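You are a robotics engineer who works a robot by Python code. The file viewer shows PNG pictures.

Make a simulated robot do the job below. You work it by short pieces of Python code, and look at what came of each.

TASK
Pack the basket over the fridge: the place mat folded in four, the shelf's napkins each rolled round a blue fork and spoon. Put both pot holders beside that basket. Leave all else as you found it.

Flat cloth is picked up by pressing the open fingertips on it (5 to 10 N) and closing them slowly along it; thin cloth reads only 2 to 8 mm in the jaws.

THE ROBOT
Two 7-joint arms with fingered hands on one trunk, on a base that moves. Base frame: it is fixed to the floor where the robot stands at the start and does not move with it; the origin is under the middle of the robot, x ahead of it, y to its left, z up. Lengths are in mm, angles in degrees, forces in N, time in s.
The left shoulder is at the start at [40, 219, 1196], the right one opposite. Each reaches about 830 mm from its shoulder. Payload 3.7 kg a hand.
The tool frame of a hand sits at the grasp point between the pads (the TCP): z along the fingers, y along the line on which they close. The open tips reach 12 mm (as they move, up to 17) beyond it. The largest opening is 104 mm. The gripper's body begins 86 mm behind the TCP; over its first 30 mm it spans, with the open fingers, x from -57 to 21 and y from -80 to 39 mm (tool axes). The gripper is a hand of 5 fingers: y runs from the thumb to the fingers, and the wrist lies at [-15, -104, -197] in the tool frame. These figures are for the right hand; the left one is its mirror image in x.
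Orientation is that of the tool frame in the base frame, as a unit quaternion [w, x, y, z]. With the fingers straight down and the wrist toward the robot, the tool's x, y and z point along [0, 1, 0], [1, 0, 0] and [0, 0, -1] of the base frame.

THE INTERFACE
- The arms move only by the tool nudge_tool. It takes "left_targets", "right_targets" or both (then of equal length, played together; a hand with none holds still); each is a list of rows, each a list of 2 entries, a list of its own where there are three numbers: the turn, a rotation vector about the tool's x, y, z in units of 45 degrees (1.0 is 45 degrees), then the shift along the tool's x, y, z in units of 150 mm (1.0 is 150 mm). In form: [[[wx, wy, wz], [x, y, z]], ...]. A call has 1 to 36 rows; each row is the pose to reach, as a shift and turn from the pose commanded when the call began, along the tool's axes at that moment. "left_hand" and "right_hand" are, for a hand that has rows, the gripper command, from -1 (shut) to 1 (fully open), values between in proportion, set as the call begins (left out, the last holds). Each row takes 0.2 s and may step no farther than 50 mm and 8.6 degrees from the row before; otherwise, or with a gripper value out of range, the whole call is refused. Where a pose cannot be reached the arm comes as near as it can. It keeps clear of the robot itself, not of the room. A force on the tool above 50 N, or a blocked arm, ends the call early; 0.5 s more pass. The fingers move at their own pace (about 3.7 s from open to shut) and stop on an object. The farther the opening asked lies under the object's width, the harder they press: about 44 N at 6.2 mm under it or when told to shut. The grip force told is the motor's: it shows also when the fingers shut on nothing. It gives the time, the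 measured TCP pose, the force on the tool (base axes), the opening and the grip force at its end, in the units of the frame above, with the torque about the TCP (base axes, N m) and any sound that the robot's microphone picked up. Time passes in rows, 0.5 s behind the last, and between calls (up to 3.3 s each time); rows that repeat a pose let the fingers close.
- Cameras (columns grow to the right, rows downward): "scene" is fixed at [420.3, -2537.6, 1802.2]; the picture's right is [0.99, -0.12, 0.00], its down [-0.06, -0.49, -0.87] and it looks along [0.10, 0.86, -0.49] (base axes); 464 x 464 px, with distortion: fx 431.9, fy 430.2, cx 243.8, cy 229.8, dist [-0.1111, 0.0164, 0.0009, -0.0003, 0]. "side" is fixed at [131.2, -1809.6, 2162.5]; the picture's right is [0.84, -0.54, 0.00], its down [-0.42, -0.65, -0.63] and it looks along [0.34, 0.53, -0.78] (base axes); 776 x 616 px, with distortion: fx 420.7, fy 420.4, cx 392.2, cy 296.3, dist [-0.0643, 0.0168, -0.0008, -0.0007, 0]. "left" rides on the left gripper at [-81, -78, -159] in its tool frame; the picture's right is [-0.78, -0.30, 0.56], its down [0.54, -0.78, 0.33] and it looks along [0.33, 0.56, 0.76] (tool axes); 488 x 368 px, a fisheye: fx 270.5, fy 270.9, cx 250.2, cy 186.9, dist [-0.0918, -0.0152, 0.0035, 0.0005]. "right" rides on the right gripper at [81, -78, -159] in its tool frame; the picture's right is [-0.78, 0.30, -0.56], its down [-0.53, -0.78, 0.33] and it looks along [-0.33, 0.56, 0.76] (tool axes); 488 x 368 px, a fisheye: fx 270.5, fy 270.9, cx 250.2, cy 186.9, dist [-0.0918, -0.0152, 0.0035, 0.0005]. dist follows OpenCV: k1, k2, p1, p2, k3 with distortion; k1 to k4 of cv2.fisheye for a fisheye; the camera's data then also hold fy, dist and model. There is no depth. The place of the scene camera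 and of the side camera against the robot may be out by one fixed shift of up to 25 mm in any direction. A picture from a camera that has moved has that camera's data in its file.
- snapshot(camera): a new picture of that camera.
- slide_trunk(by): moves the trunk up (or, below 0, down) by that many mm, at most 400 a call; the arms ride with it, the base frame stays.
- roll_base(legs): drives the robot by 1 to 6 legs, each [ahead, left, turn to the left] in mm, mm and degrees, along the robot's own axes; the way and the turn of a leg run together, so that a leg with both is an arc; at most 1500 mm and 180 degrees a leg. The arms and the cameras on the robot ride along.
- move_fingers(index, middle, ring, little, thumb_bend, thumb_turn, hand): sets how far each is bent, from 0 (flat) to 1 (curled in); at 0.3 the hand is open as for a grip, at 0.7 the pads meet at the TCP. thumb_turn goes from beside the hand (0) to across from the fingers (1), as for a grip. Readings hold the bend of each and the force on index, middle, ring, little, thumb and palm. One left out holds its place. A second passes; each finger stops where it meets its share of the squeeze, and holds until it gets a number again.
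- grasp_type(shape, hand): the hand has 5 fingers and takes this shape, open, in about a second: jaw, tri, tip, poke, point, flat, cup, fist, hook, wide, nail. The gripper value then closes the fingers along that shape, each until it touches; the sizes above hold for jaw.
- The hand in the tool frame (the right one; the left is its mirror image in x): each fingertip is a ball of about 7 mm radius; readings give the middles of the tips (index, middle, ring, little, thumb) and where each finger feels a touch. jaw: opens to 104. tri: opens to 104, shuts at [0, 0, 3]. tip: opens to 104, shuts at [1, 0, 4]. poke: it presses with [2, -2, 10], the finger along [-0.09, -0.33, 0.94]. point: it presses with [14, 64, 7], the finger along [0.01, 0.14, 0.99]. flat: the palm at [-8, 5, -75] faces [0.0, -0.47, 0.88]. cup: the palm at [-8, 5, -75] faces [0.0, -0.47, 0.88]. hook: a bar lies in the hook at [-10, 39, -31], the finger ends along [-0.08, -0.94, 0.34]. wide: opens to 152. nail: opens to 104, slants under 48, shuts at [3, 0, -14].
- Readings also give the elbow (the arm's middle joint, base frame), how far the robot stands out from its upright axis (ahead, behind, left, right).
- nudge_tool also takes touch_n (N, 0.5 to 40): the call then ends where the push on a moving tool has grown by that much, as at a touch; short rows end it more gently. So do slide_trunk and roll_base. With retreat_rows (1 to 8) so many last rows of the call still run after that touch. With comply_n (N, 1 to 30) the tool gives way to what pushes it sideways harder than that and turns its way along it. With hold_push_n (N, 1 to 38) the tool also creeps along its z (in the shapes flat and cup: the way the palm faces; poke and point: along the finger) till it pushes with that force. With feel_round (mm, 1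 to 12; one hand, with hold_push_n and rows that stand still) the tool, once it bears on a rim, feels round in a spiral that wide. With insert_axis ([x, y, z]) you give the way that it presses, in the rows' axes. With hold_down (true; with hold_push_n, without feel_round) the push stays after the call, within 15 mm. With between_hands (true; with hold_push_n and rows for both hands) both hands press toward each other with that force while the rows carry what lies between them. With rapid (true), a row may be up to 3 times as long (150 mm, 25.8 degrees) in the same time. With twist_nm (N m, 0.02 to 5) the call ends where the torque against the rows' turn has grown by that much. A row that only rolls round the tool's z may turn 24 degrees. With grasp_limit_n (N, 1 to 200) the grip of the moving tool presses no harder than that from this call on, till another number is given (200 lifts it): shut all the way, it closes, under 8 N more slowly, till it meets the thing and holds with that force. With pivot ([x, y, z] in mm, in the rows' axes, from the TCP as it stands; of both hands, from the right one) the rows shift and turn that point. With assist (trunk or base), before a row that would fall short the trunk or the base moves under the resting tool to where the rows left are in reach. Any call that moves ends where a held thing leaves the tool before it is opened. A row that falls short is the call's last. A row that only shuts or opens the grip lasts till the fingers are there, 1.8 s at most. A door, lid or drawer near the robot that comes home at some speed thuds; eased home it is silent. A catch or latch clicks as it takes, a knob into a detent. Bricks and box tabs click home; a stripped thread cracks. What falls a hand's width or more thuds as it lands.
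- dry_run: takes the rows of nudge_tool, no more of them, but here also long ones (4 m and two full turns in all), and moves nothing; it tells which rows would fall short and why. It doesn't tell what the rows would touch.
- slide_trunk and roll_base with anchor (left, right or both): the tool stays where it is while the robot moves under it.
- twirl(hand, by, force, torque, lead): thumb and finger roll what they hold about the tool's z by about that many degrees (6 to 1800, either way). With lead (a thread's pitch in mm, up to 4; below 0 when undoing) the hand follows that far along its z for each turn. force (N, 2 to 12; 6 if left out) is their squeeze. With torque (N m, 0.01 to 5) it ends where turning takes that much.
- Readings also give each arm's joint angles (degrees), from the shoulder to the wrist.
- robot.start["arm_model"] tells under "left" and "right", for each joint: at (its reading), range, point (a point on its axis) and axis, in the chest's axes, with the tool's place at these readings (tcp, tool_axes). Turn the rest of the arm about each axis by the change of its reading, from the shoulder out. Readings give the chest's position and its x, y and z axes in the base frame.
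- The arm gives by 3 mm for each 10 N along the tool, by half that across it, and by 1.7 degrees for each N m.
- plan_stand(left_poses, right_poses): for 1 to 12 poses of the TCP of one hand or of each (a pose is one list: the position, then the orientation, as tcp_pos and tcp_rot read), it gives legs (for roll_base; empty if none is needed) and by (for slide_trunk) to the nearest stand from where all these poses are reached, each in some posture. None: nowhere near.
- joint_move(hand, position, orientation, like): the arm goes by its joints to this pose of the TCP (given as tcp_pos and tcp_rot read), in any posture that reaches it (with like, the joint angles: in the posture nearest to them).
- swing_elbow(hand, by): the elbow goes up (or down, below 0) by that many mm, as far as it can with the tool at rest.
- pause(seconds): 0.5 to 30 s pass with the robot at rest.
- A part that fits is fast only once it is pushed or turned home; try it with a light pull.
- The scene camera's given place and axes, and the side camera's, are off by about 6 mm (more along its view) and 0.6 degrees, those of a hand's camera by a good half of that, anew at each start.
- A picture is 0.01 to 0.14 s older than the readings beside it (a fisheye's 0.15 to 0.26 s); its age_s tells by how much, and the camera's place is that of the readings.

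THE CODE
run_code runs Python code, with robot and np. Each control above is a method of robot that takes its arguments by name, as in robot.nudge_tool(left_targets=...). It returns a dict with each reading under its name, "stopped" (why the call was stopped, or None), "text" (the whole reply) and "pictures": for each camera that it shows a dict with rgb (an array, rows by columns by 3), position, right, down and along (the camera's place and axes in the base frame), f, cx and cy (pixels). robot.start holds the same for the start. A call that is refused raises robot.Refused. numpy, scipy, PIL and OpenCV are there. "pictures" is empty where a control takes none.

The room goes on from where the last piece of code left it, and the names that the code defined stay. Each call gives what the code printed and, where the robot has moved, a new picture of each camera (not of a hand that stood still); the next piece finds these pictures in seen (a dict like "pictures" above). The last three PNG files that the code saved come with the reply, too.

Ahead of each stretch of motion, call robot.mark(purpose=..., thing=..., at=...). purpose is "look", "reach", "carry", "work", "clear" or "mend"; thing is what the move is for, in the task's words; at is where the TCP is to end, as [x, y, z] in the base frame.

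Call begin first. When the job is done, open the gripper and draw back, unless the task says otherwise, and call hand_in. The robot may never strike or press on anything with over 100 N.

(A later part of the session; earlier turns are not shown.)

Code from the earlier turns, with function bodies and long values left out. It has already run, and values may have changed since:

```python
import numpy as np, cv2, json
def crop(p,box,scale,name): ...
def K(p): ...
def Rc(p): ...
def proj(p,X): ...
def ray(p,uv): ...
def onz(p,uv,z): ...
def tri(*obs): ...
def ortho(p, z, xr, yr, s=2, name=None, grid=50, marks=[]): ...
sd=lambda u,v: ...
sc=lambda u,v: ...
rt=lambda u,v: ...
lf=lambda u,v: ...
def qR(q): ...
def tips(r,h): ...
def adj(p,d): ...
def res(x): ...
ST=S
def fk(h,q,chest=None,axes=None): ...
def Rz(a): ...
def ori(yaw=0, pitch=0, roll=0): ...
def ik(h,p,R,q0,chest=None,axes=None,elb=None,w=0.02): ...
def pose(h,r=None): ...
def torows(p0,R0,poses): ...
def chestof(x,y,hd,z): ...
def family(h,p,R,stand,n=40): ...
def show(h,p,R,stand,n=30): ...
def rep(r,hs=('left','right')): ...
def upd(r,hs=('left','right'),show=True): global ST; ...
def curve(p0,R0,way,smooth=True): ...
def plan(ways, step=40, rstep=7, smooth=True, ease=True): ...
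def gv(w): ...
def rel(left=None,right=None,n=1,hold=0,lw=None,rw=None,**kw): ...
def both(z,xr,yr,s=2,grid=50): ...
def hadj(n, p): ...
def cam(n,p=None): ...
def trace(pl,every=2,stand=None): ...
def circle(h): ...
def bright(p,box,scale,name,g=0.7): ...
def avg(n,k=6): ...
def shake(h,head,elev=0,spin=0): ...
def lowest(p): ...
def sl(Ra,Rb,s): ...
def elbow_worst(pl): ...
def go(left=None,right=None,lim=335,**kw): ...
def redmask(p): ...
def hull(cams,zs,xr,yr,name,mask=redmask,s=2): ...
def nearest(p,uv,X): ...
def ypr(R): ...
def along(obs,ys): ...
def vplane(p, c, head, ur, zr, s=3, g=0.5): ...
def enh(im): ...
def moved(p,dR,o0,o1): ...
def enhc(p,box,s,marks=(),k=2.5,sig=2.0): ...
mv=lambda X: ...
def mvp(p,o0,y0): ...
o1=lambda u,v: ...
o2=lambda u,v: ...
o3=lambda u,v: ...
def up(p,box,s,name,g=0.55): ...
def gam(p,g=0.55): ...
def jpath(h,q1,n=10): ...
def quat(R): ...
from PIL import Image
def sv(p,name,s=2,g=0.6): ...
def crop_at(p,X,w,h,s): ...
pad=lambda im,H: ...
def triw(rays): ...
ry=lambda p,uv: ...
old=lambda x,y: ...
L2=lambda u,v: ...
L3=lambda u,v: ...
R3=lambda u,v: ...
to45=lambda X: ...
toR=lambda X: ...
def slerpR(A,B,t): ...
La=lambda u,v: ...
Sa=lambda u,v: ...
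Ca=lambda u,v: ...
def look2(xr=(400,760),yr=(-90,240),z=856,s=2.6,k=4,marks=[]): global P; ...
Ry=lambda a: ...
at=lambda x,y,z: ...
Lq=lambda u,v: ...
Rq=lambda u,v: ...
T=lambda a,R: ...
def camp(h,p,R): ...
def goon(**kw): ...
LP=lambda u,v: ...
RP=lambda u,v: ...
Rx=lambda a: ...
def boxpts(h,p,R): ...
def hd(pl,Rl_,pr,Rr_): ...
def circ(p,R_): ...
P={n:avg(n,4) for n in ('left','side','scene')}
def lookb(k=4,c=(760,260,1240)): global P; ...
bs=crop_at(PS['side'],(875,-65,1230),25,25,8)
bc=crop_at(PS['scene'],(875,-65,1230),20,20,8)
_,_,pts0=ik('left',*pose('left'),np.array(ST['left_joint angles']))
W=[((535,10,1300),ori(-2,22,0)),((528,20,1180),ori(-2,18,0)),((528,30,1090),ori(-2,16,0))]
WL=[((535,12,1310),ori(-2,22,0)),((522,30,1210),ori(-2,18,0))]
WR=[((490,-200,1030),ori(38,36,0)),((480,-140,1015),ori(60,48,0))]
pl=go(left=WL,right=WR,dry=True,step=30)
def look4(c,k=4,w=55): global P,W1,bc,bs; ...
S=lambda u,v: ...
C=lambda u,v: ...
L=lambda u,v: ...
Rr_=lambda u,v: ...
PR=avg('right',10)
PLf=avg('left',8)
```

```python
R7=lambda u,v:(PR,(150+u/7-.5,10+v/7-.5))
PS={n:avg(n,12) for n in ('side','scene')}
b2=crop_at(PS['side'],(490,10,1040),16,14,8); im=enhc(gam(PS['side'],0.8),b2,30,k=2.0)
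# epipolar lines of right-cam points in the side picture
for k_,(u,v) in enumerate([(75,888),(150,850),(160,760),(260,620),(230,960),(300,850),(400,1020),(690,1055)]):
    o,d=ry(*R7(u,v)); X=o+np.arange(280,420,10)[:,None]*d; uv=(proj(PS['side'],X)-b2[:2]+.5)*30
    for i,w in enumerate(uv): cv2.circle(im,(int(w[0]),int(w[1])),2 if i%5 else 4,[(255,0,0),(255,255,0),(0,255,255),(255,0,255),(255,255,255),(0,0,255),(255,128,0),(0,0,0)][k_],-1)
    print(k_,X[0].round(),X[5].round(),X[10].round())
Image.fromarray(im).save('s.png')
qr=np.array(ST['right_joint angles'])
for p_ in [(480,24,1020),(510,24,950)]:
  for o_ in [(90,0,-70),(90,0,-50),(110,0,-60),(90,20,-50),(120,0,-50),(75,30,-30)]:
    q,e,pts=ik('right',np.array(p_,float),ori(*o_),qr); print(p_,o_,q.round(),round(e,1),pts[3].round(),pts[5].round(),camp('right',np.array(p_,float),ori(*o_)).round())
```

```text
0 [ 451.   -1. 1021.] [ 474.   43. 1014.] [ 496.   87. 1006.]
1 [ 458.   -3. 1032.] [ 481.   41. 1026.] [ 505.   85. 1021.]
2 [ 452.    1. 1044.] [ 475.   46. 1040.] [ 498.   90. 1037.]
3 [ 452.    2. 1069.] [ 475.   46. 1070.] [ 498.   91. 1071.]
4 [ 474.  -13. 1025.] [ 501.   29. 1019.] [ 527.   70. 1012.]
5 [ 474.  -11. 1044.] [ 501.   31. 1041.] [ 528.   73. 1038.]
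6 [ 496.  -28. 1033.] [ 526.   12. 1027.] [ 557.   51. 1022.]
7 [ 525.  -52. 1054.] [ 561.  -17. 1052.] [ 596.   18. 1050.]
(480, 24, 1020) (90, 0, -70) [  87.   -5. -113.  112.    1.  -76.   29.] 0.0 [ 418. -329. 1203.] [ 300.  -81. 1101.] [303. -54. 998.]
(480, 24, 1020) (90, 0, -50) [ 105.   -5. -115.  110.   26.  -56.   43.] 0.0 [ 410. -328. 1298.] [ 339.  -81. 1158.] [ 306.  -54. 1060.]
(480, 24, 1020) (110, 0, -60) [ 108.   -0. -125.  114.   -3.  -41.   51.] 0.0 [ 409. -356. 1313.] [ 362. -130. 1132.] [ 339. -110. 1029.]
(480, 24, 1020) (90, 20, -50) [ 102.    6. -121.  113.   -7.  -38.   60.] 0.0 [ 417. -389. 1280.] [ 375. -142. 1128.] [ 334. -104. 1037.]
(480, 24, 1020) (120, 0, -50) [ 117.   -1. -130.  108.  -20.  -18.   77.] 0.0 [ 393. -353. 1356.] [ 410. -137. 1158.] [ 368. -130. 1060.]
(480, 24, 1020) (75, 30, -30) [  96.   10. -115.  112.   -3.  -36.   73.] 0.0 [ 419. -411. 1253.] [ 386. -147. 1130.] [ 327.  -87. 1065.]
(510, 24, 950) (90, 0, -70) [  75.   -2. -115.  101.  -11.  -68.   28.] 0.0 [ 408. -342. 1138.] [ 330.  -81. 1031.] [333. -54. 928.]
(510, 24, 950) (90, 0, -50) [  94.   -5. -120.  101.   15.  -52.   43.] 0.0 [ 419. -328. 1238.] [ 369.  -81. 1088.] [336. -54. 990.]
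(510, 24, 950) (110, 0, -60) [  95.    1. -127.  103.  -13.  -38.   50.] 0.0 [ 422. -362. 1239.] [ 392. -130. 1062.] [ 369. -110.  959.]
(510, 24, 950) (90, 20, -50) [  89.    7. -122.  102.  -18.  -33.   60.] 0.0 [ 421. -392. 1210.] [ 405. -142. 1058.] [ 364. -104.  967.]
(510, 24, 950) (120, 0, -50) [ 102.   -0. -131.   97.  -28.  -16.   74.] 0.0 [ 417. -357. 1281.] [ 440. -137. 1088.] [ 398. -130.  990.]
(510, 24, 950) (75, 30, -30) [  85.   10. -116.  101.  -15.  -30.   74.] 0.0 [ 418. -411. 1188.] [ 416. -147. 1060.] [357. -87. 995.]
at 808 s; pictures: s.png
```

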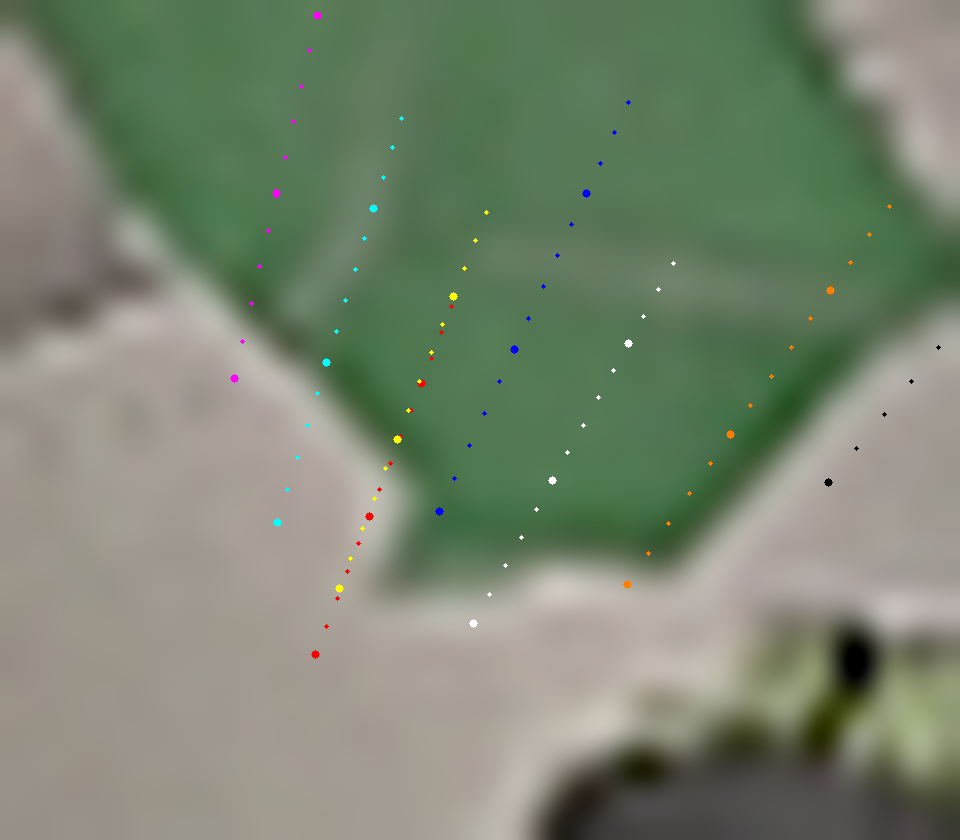

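```python
bx=(300,230,400,360); im=enhc(gam(PLf,0.75),bx,8,k=2.0)
for k_,(u,v) in enumerate([(75,888),(150,850),(160,760),(260,620),(230,960),(300,850),(400,1020),(690,1055)]):
    o,d=ry(*R7(u,v)); X=o+np.arange(250,390,10)[:,None]*d; uv=(proj(PLf,X)-bx[:2]+.5)*8
    for i,w in enumerate(uv): cv2.circle(im,(int(w[0]),int(w[1])),2 if i%5 else 4,[(255,0,0),(255,255,0),(0,255,255),(255,0,255),(255,255,255),(0,0,255),(255,128,0),(0,0,0)][k_],-1)
Image.fromarray(im).save('l.png'); print(PLf['position'],PR['position'])
```

```text
[ 395.6  -47.1 1336.1] [ 325.  -247.4 1062.5]
at 808 s; pictures: l.png
```

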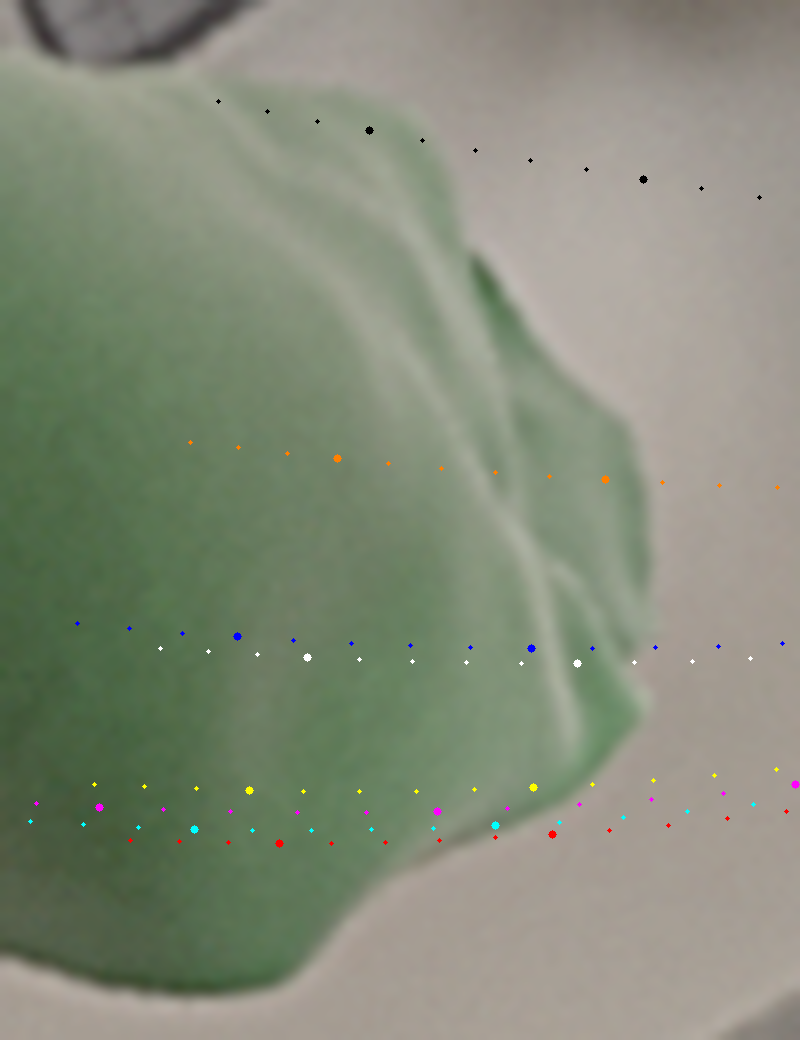

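```python
PR0=PR; pL0=pose('left')[0]
Rg=ori(95,5,-60)
WL=[((535,30,1185),ori(-2,18,0)),((550,30,1160),ori(-2,18,0))]
WR=[((445,-70,995),slerpR(pose('right')[1],Rg,0.55)),((440,18,990),Rg)]
pl=go(left=WL,right=WR,dry=True,step=26); trace({'right':pl['right']},3); print([hd(a[0],a[1],b[0],b[1]) for a,b in zip(pl['left'],pl['right'])])
r=go(left=WL,right=WR,step=26,rstep=6,rw=50,hold=3)
look4((520,20,1030))
PR=avg('right',8); Image.fromarray(enhc(gam(PR,0.75),(130,60,370,320),4,k=2.0)).save('r.png')
print(tips(ST,'right').round())
```

```text
11 rows: every row is in reach
r [ 476. -135. 1012.] [ 62.  50. -92. 125. -36. -17.  96.] 0.0 E [ 296. -605. 1124.] W [ 380. -329. 1071.]
r [ 453.  -99. 1000.] [  77.   40. -109.  129.  -25.  -34.   74.] 0.0 E [ 353. -561. 1163.] W [ 347. -278. 1083.]
r [443. -53. 993.] [  86.   22. -117.  129.  -14.  -52.   57.] 0.0 E [ 404. -475. 1196.] W [ 322. -213. 1093.]
r [440.   7. 990.] [  92.    1. -119.  121.   -2.  -64.   44.] 0.0 E [ 422. -364. 1228.] W [ 300. -131. 1097.]
r [440.  18. 990.] [  93.   -2. -119.  119.    1.  -65.   42.] 0.0 E [ 421. -345. 1233.] W [ 296. -116. 1097.]
[np.float64(203.0), np.float64(196.0), np.float64(186.0), np.float64(171.0), np.float64(156.0), np.float64(144.0), np.float64(137.0), np.float64(132.0), np.float64(132.0), np.float64(140.0), np.float64(143.0)]
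t 811.0 stopped: None
  left [ 550.3   31.6 1160. ] ypr [-2.1 18.   0.2] F [-0.4, 0.2, 0.2] w 0.0 g 44.0 ff [0.0, 0.0, 0.0, 0.0, 0.1, 0.1] 
      q [ 91.  56. -70. 129.  52. -86.  68.] elb [297.1, 316.2, 1235.1]
  right [439.9  19.2 990.8] ypr [ 99.1   2.3 -60.3] F [0.2, 0.5, -0.2] w 48.9 g 0.0 ff [0.0, 0.0, 0.0, 0.0, 0.0, 0.0] 
      q [  89.   -0. -116.  119.    1.  -66.   36.] elb [421.2, -353.9, 1212.1]
  base [61.6, -153.8, -0.2] chest z 1224.5 ["left joints allow a turn about the tool's z of: [230.0, -130.0]", "right joints allow a turn about the tool's z of: [110.0, -50.0]", 'stops so far: 1']
[[ 435.   50.  985.]
 [ 444.   53. 1000.]
 [ 449.   52. 1016.]
 [ 444.   54. 1034.]
 [ 447.  -13.  988.]]
at 812 s; pictures: scene, right, left, side, s.png, h.png, r.png
```

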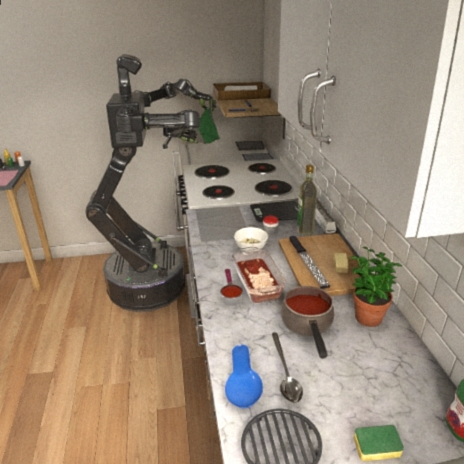

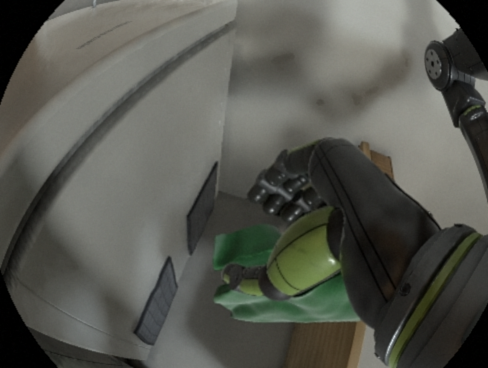

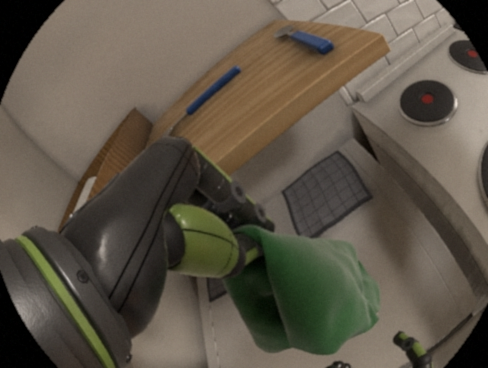

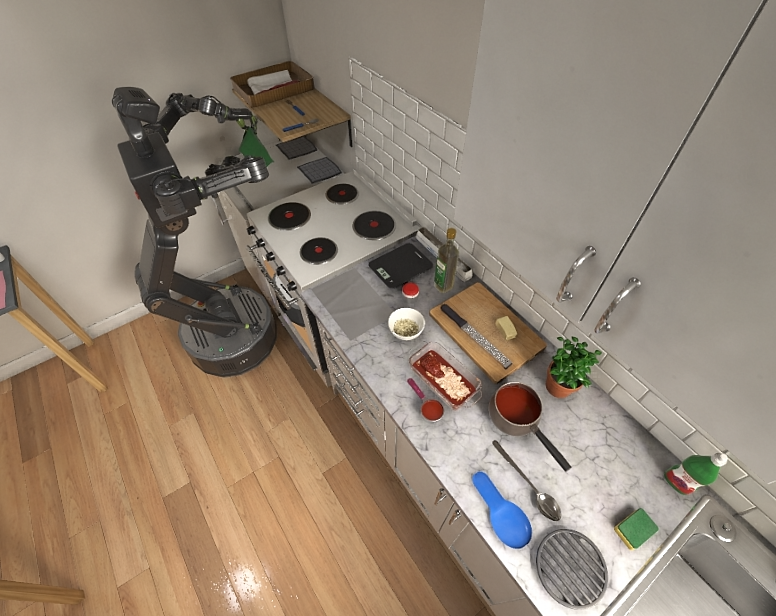

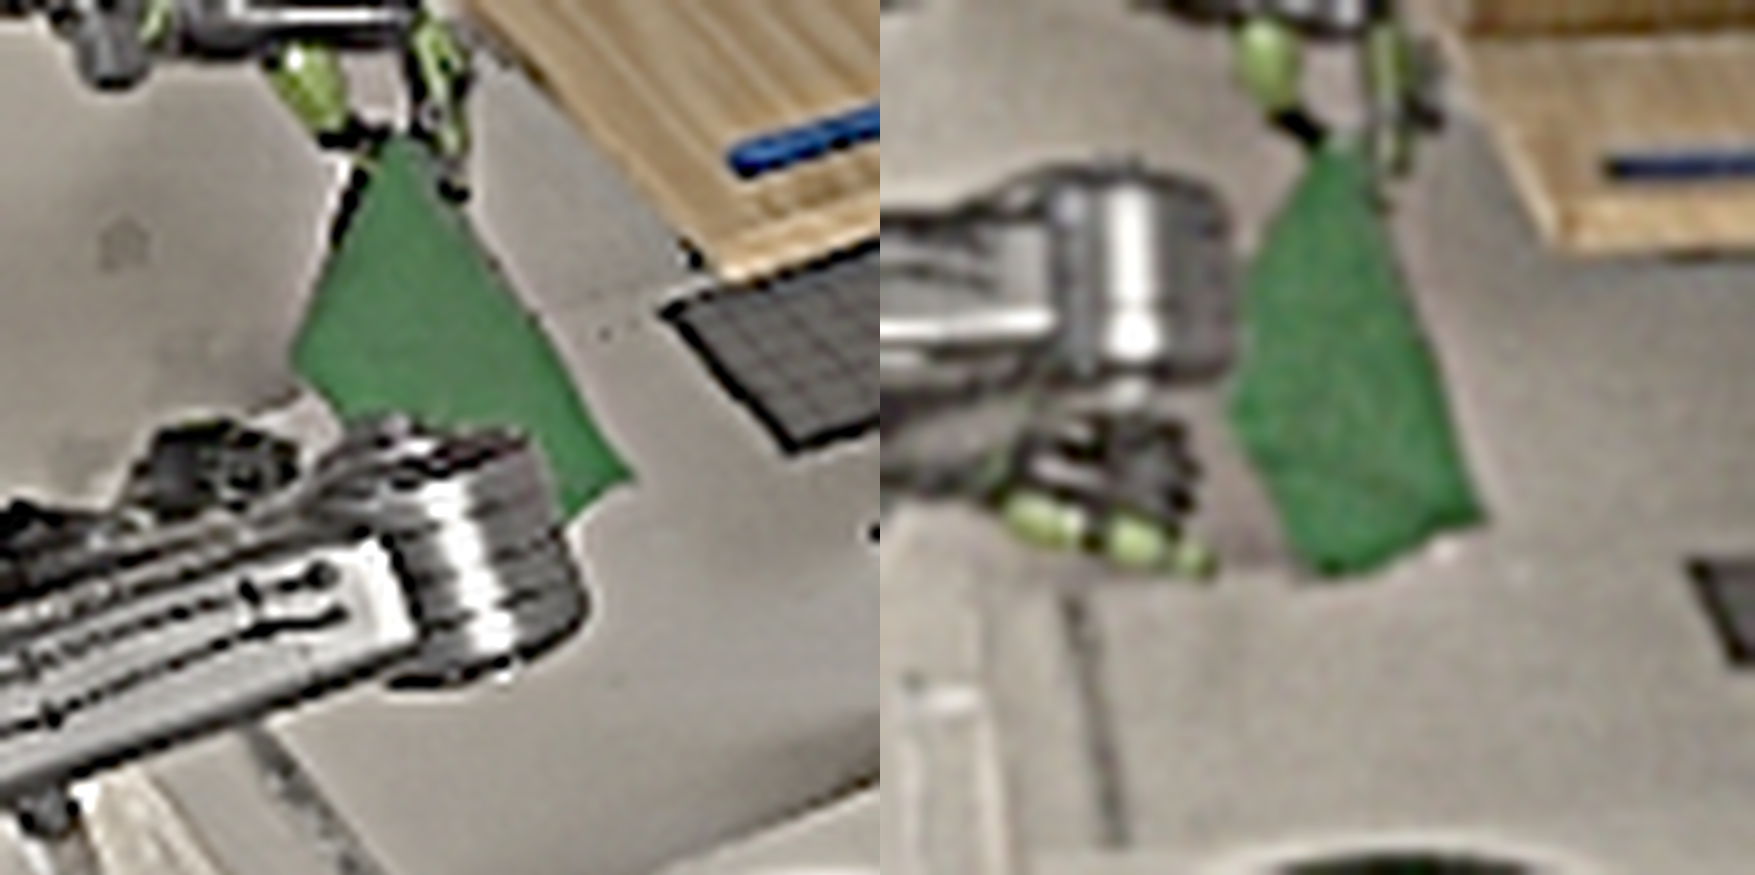

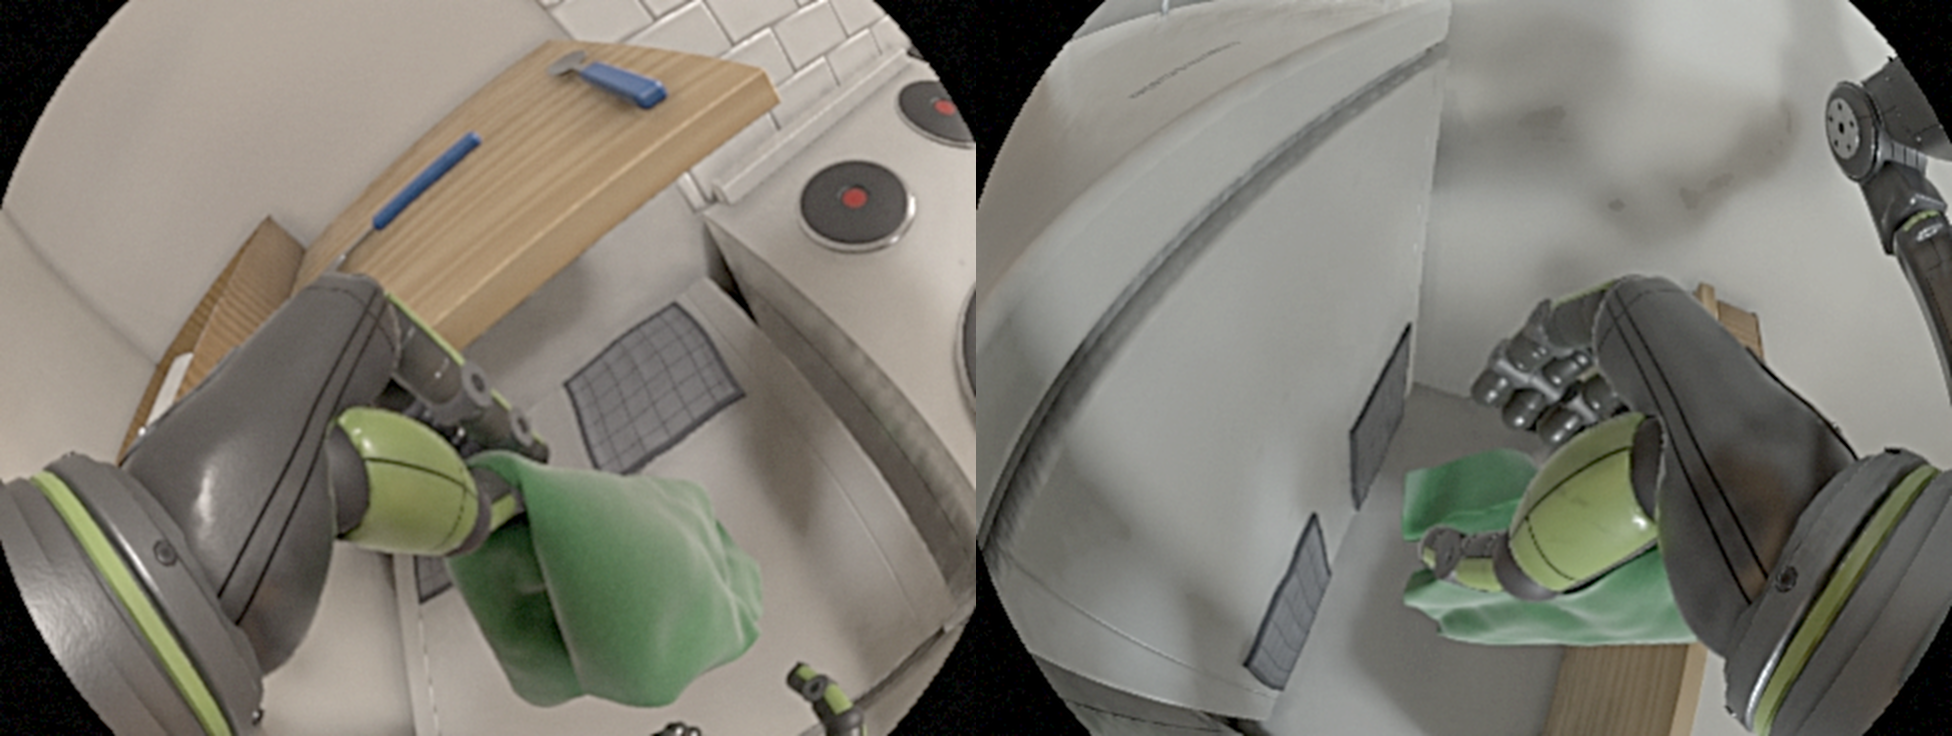

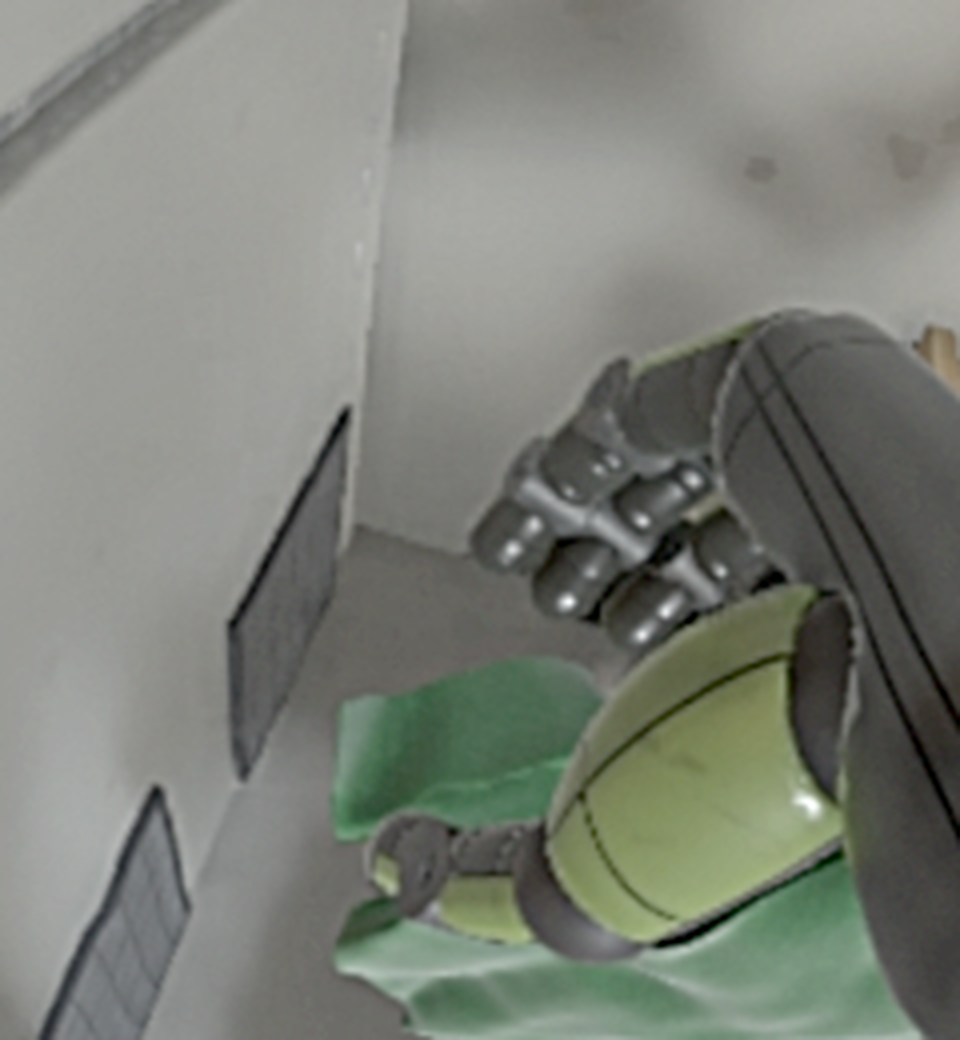

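```python
dN=pose('left')[0]-pL0
R0=lambda u,v:(np.array(PR0['position'])+dN,ray(PR0,(150+u/7-.5,10+v/7-.5))[0])
bx=(195,210,305,330); im=enhc(gam(PR,0.75),bx,9,k=2.0)
cols=[(255,0,0),(255,255,0),(0,255,255),(255,0,255),(255,255,255),(0,0,255),(255,128,0),(0,0,0)]
for k_,(u,v) in enumerate([(75,888),(150,850),(160,760),(260,620),(230,960),(300,850),(400,1020),(690,1055)]):
    o,d=R0(u,v); X=o+np.arange(250,400,10)[:,None]*d; uv=(proj(PR,X)-bx[:2]+.5)*9
    for i,w in enumerate(uv): cv2.circle(im,(int(w[0]),int(w[1])),2 if i%5 else 4,cols[k_],-1)
Image.fromarray(im).save('r.png')
R4=lambda u,v:ry(PR,(130+u/4-.5,60+v/4-.5))
print(triw([R0(75,888),R4(343,705)]),triw([R0(75,888),R4(338,835)]),triw([R0(230,960),R4(338,835)]),triw([R0(400,1020),R4(337,965)]))
```

```text
(array([502.6,  46.5, 960.9]), [3.2, 3.2]) (array([480.2,   2.5, 971. ]), [0.5, 0.5]) (array([522.8,  21.4, 968. ]), [2.8, 2.8]) (array([537.8,  -7.7, 977.6]), [3.1, 3.1])
at 812 s; pictures: r.png
```

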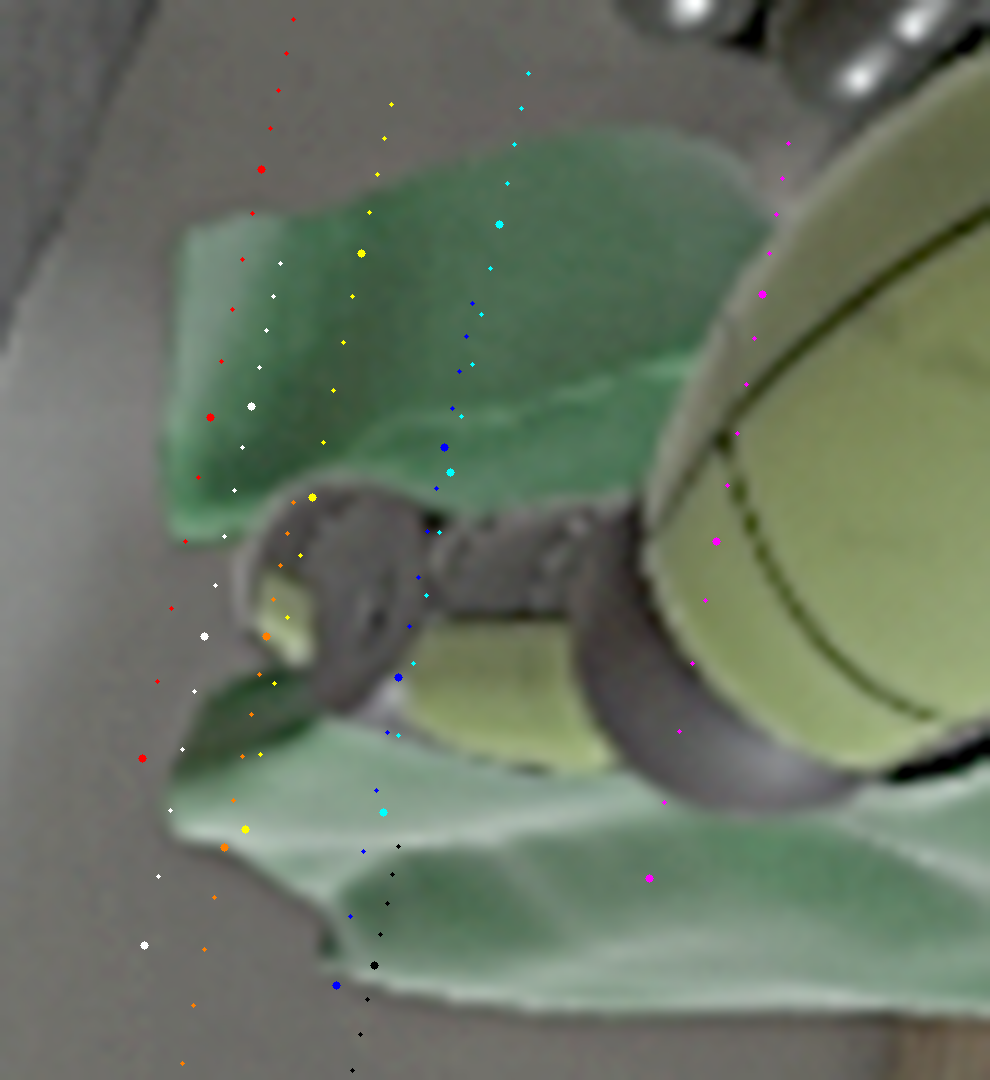

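```python
WL=[((550,31,1160),ori(36,18,0))]
WR=[((458,14,976),ori(95,0,-62))]
pl=go(left=WL,right=WR,dry=True,step=26,rstep=4); print([hd(a[0],a[1],b[0],b[1]) for a,b in zip(pl['left'],pl['right'])])
r=go(left=WL,right=WR,step=26,rstep=4,hold=4)
look4((520,20,1030))
PR=avg('right',8); bx=(190,170,330,330); im=enhc(gam(PR,0.75),bx,7,k=2.0,marks=[(505,16,961),(536,8,968)]); Image.fromarray(im).save('r.png')
print(tips(ST,'right').round())
```

```text
11 rows: every row is in reach
[np.float64(143.0), np.float64(145.0), np.float64(145.0), np.float64(145.0), np.float64(143.0), np.float64(142.0), np.float64(140.0), np.float64(139.0), np.float64(138.0), np.float64(137.0), np.float64(137.0)]
t 815.2 stopped: None
  left [ 549.9   31.4 1160.2] ypr [36.1 17.8 -0.2] F [-0.6, -0.4, 0.5] w 0.0 g 43.6 ff [0.1, 0.1, 0.1, 0.1, 0.1, 0.0] 
      q [ 106.   36.  -90.  120.   55. -115.  107.] elb [359.0, 236.9, 1302.0]
  right [458.3  13.6 975.5] ypr [ 95.2   0.4 -61.9] F [0.3, 0.3, 0.0] w 48.9 g 0.0 ff [0.0, 0.0, 0.0, 0.0, 0.0, 0.1] 
      q [  84.   -0. -115.  115.   -0.  -69.   32.] elb [419.0, -353.9, 1186.0]
  base [61.6, -153.8, -0.2] chest z 1225.9 ["left joints allow a turn about the tool's z of: [260.0, -90.0]", "right joints allow a turn about the tool's z of: [100.0, -60.0]", 'stops so far: 1']
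[[ 456.   45.  968.]
 [ 464.   47.  984.]
 [ 469.   47. 1000.]
 [ 464.   49. 1018.]
 [ 464.  -19.  974.]]
at 815 s; pictures: scene, right, left, side, s.png, h.png, r.png
```

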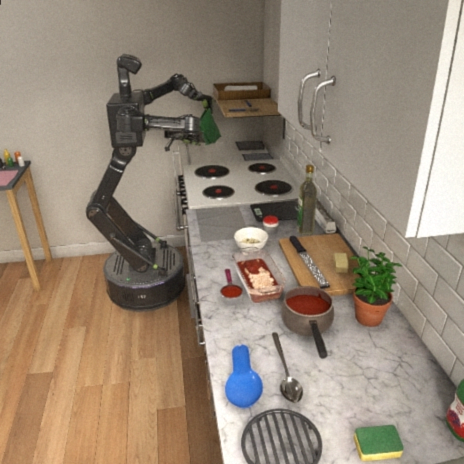

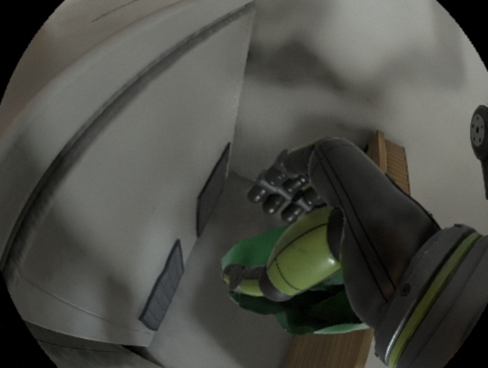

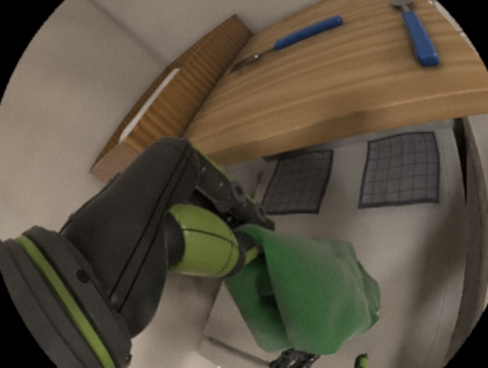

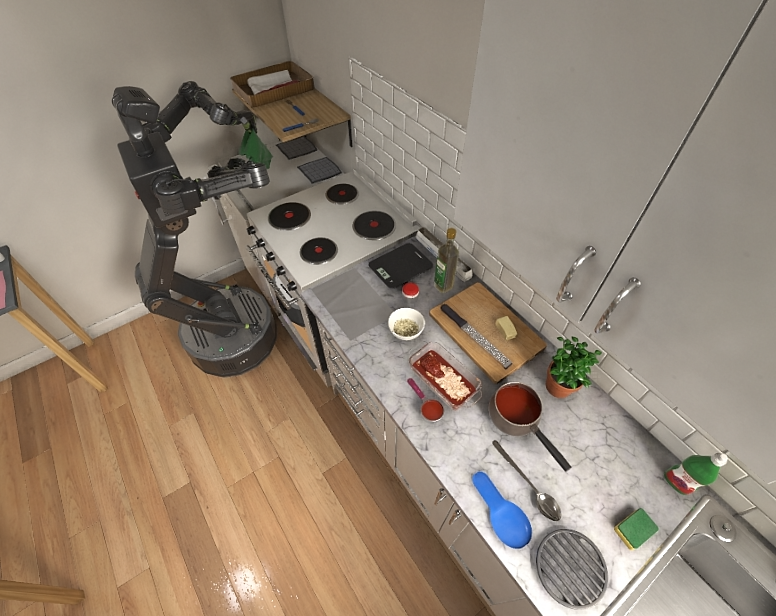

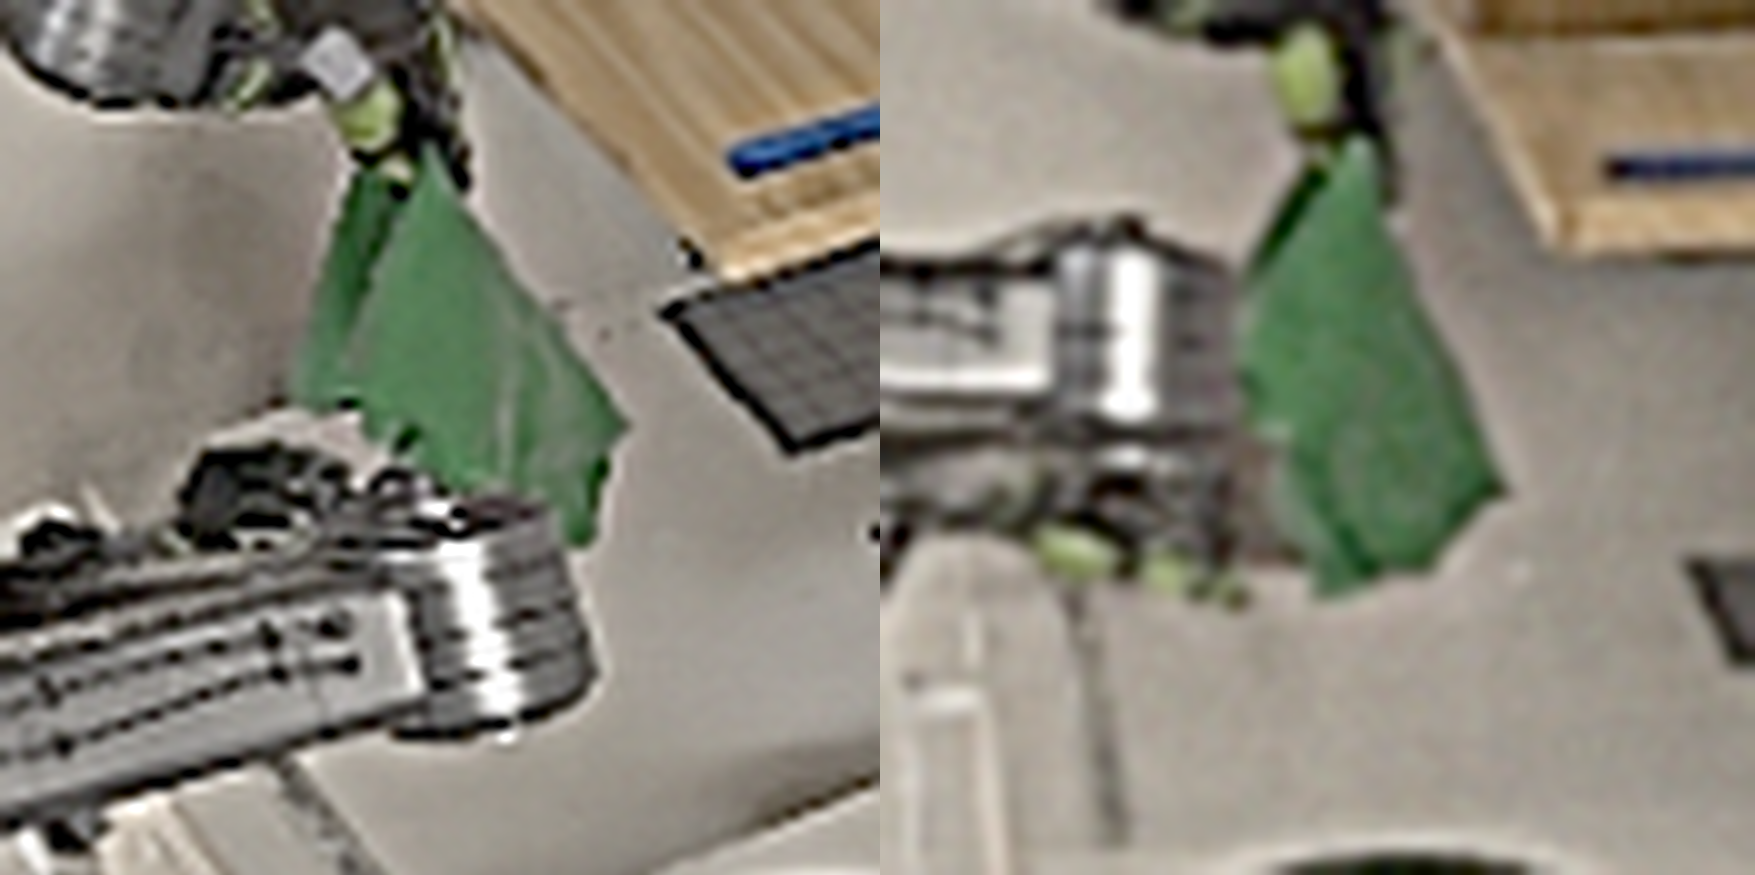

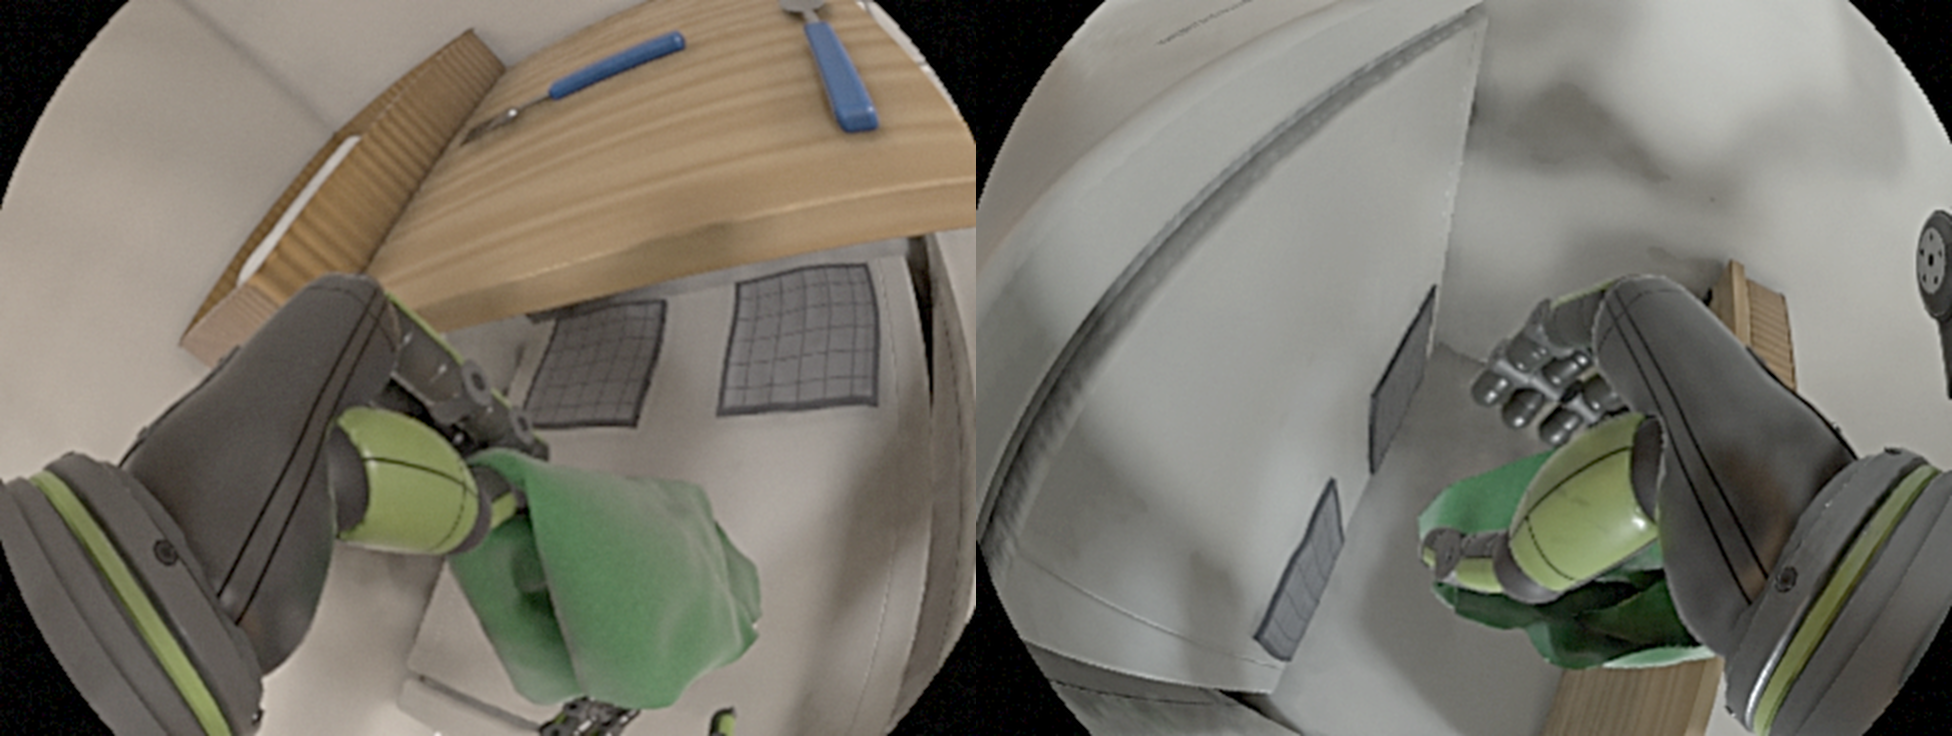

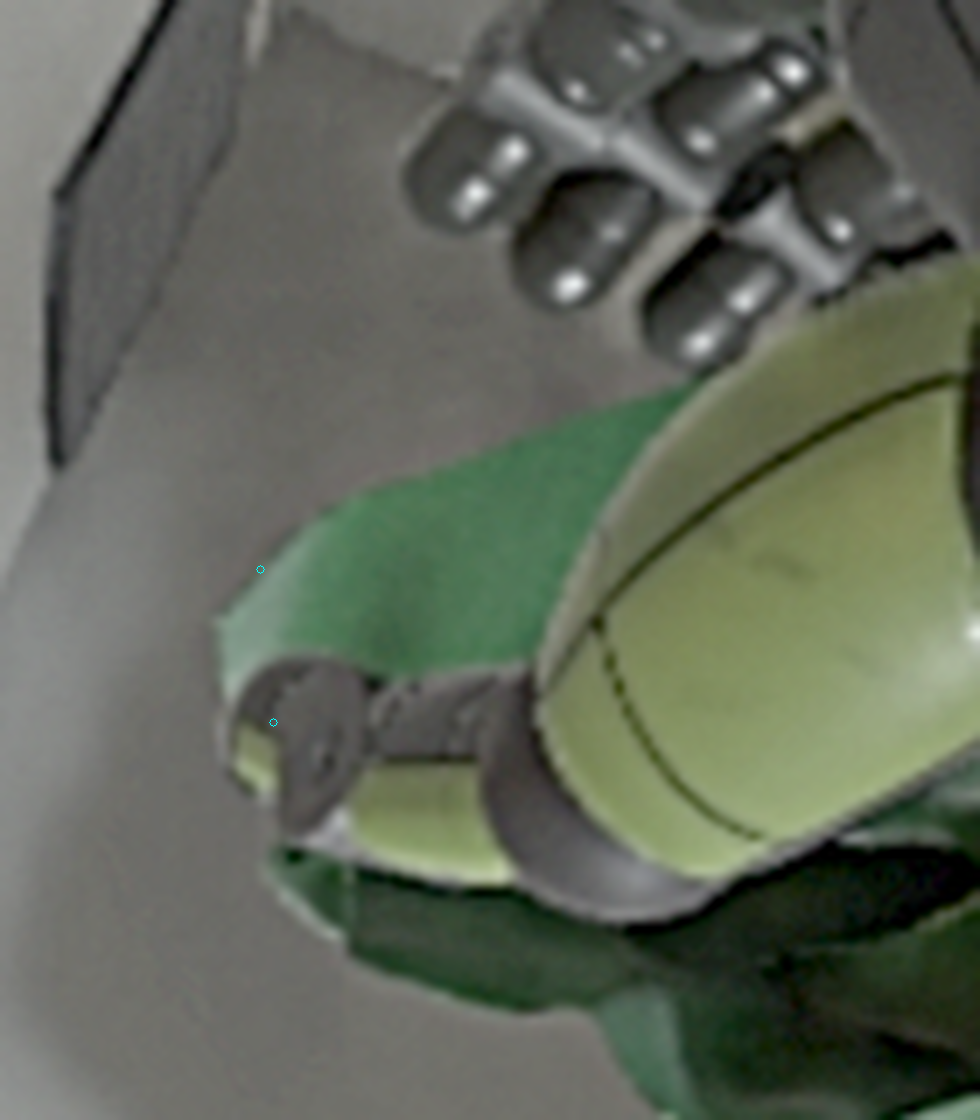

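```python
R7b=lambda u,v:(PR,(190+u/7-.5,170+v/7-.5))
print(tri(R7b(218,622),C(1312,597)), 'thumb check',tri(R7b(270,730),C(1238,595)), tips(ST,'right')[4].round())
print(tri(R7b(350,497),C(1305,560)),tri(R7b(690,380),C(1272,470)))
for uv in [(1312,597),(1365,582),(1305,555),(1272,475),(1238,595)]:
    o,d=ry(*C(*uv)); print(uv,[(o+d*(y-o[1])/d[1]).round() for y in (-19,10,30)])
o,d=ry(*R7b(218,622)); print([(o+d*(x-o[0])/d[0]).round() for x in (490,500,510,520)])
```

```text
(array([507.8,   8.5, 958.7]), [0.5, 0.5]) thumb check (array([471.2, -16.2, 970.2]), [0.3, 0.3]) [464. -19. 974.]
(array([506. ,  31. , 969.6]), [1.3, 1.3]) (array([ 493. ,   57. , 1007.4]), [2.1, 2.1])
(1312, 597) [array([507., -19., 968.]), array([508.,  10., 959.]), array([509.,  30., 952.])]
(1365, 582) [array([533., -19., 975.]), array([534.,  10., 965.]), array([535.,  30., 959.])]
(1305, 555) [array([504., -19., 989.]), array([505.,  10., 980.]), array([506.,  30., 974.])]
(1272, 475) [array([ 490.,  -19., 1030.]), array([ 491.,   10., 1021.]), array([ 491.,   30., 1015.])]
(1238, 595) [array([471., -19., 971.]), array([472.,  10., 961.]), array([472.,  30., 955.])]
[array([490.,   1., 960.]), array([500.,   5., 959.]), array([510.,   9., 958.]), array([520.,  13., 957.])]
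at 815 s; pictures: none, as the robot has not moved
```

```python
robot.mark(purpose='reach',thing='green napkin corner',at=[519,21,971])
Rg=Rx(-28)@ori(97,0,-64)
WR=[((482,22,976),slerpR(pose('right')[1],Rg,0.9)),((518,21,971),Rg)]
pl=go(right=WR,dry=True,step=14,rstep=5); trace(pl,3); print([hd(*pose('left'),b[0],b[1]) for b in pl['right']])
r=go(right=WR,step=14,rstep=5,hold=2,rw=56)
look4((520,20,1030))
PR=avg('right',8); bx=(190,150,330,310); im=enhc(gam(PR,0.75),bx,7,k=2.0,marks=[(508,9,959),pose('right')[0]]); Image.fromarray(im).save('r.png')
print(tips(ST,'right').round())
```

```text
9 rows: every row is in reach
r [459.  15. 976.] [  85.   -1. -115.  115.    3.  -68.   30.] 0.0 E [ 420. -347. 1193.] W [ 302. -101. 1086.]
r [470.  21. 976.] [  92.   -7. -114.  109.   21.  -67.   18.] 0.0 E [ 417. -314. 1231.] W [ 314.  -68. 1109.]
r [498.  22. 974.] [  96.  -10. -115.  101.   33.  -62.    7.] 0.0 E [ 413. -296. 1252.] W [ 341.  -44. 1120.]
r [518.  21. 971.] [  96.  -10. -116.   98.   34.  -59.    4.] 0.0 E [ 413. -298. 1253.] W [ 361.  -42. 1118.]
[np.float64(137.0), np.float64(136.0), np.float64(133.0), np.float64(128.0), np.float64(120.0), np.float64(112.0), np.float64(105.0), np.float64(100.0), np.float64(97.0)]
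t 817.5 stopped: None
  right [517.9  20.7 970.7] ypr [ 97.8 -27.9 -60.2] F [-0.2, 0.6, 0.2] w 55.0 g 0.0 ff [0.1, 0.1, 0.0, 0.0, 0.1, 0.1] 
      q [ 74.  -4. -96.  98.  24. -72. -20.] elb [406.0, -332.0, 1135.9]
  base [61.6, -153.8, -0.2] chest z 1224.8 ["right joints allow a turn about the tool's z of: [100.0, -60.0]", 'stops so far: 1']
[[515.  48. 949.]
 [523.  56. 961.]
 [526.  65. 975.]
 [520.  75. 991.]
 [526. -12. 986.]]
at 818 s; pictures: scene, right, side, s.png, h.png, r.png
```

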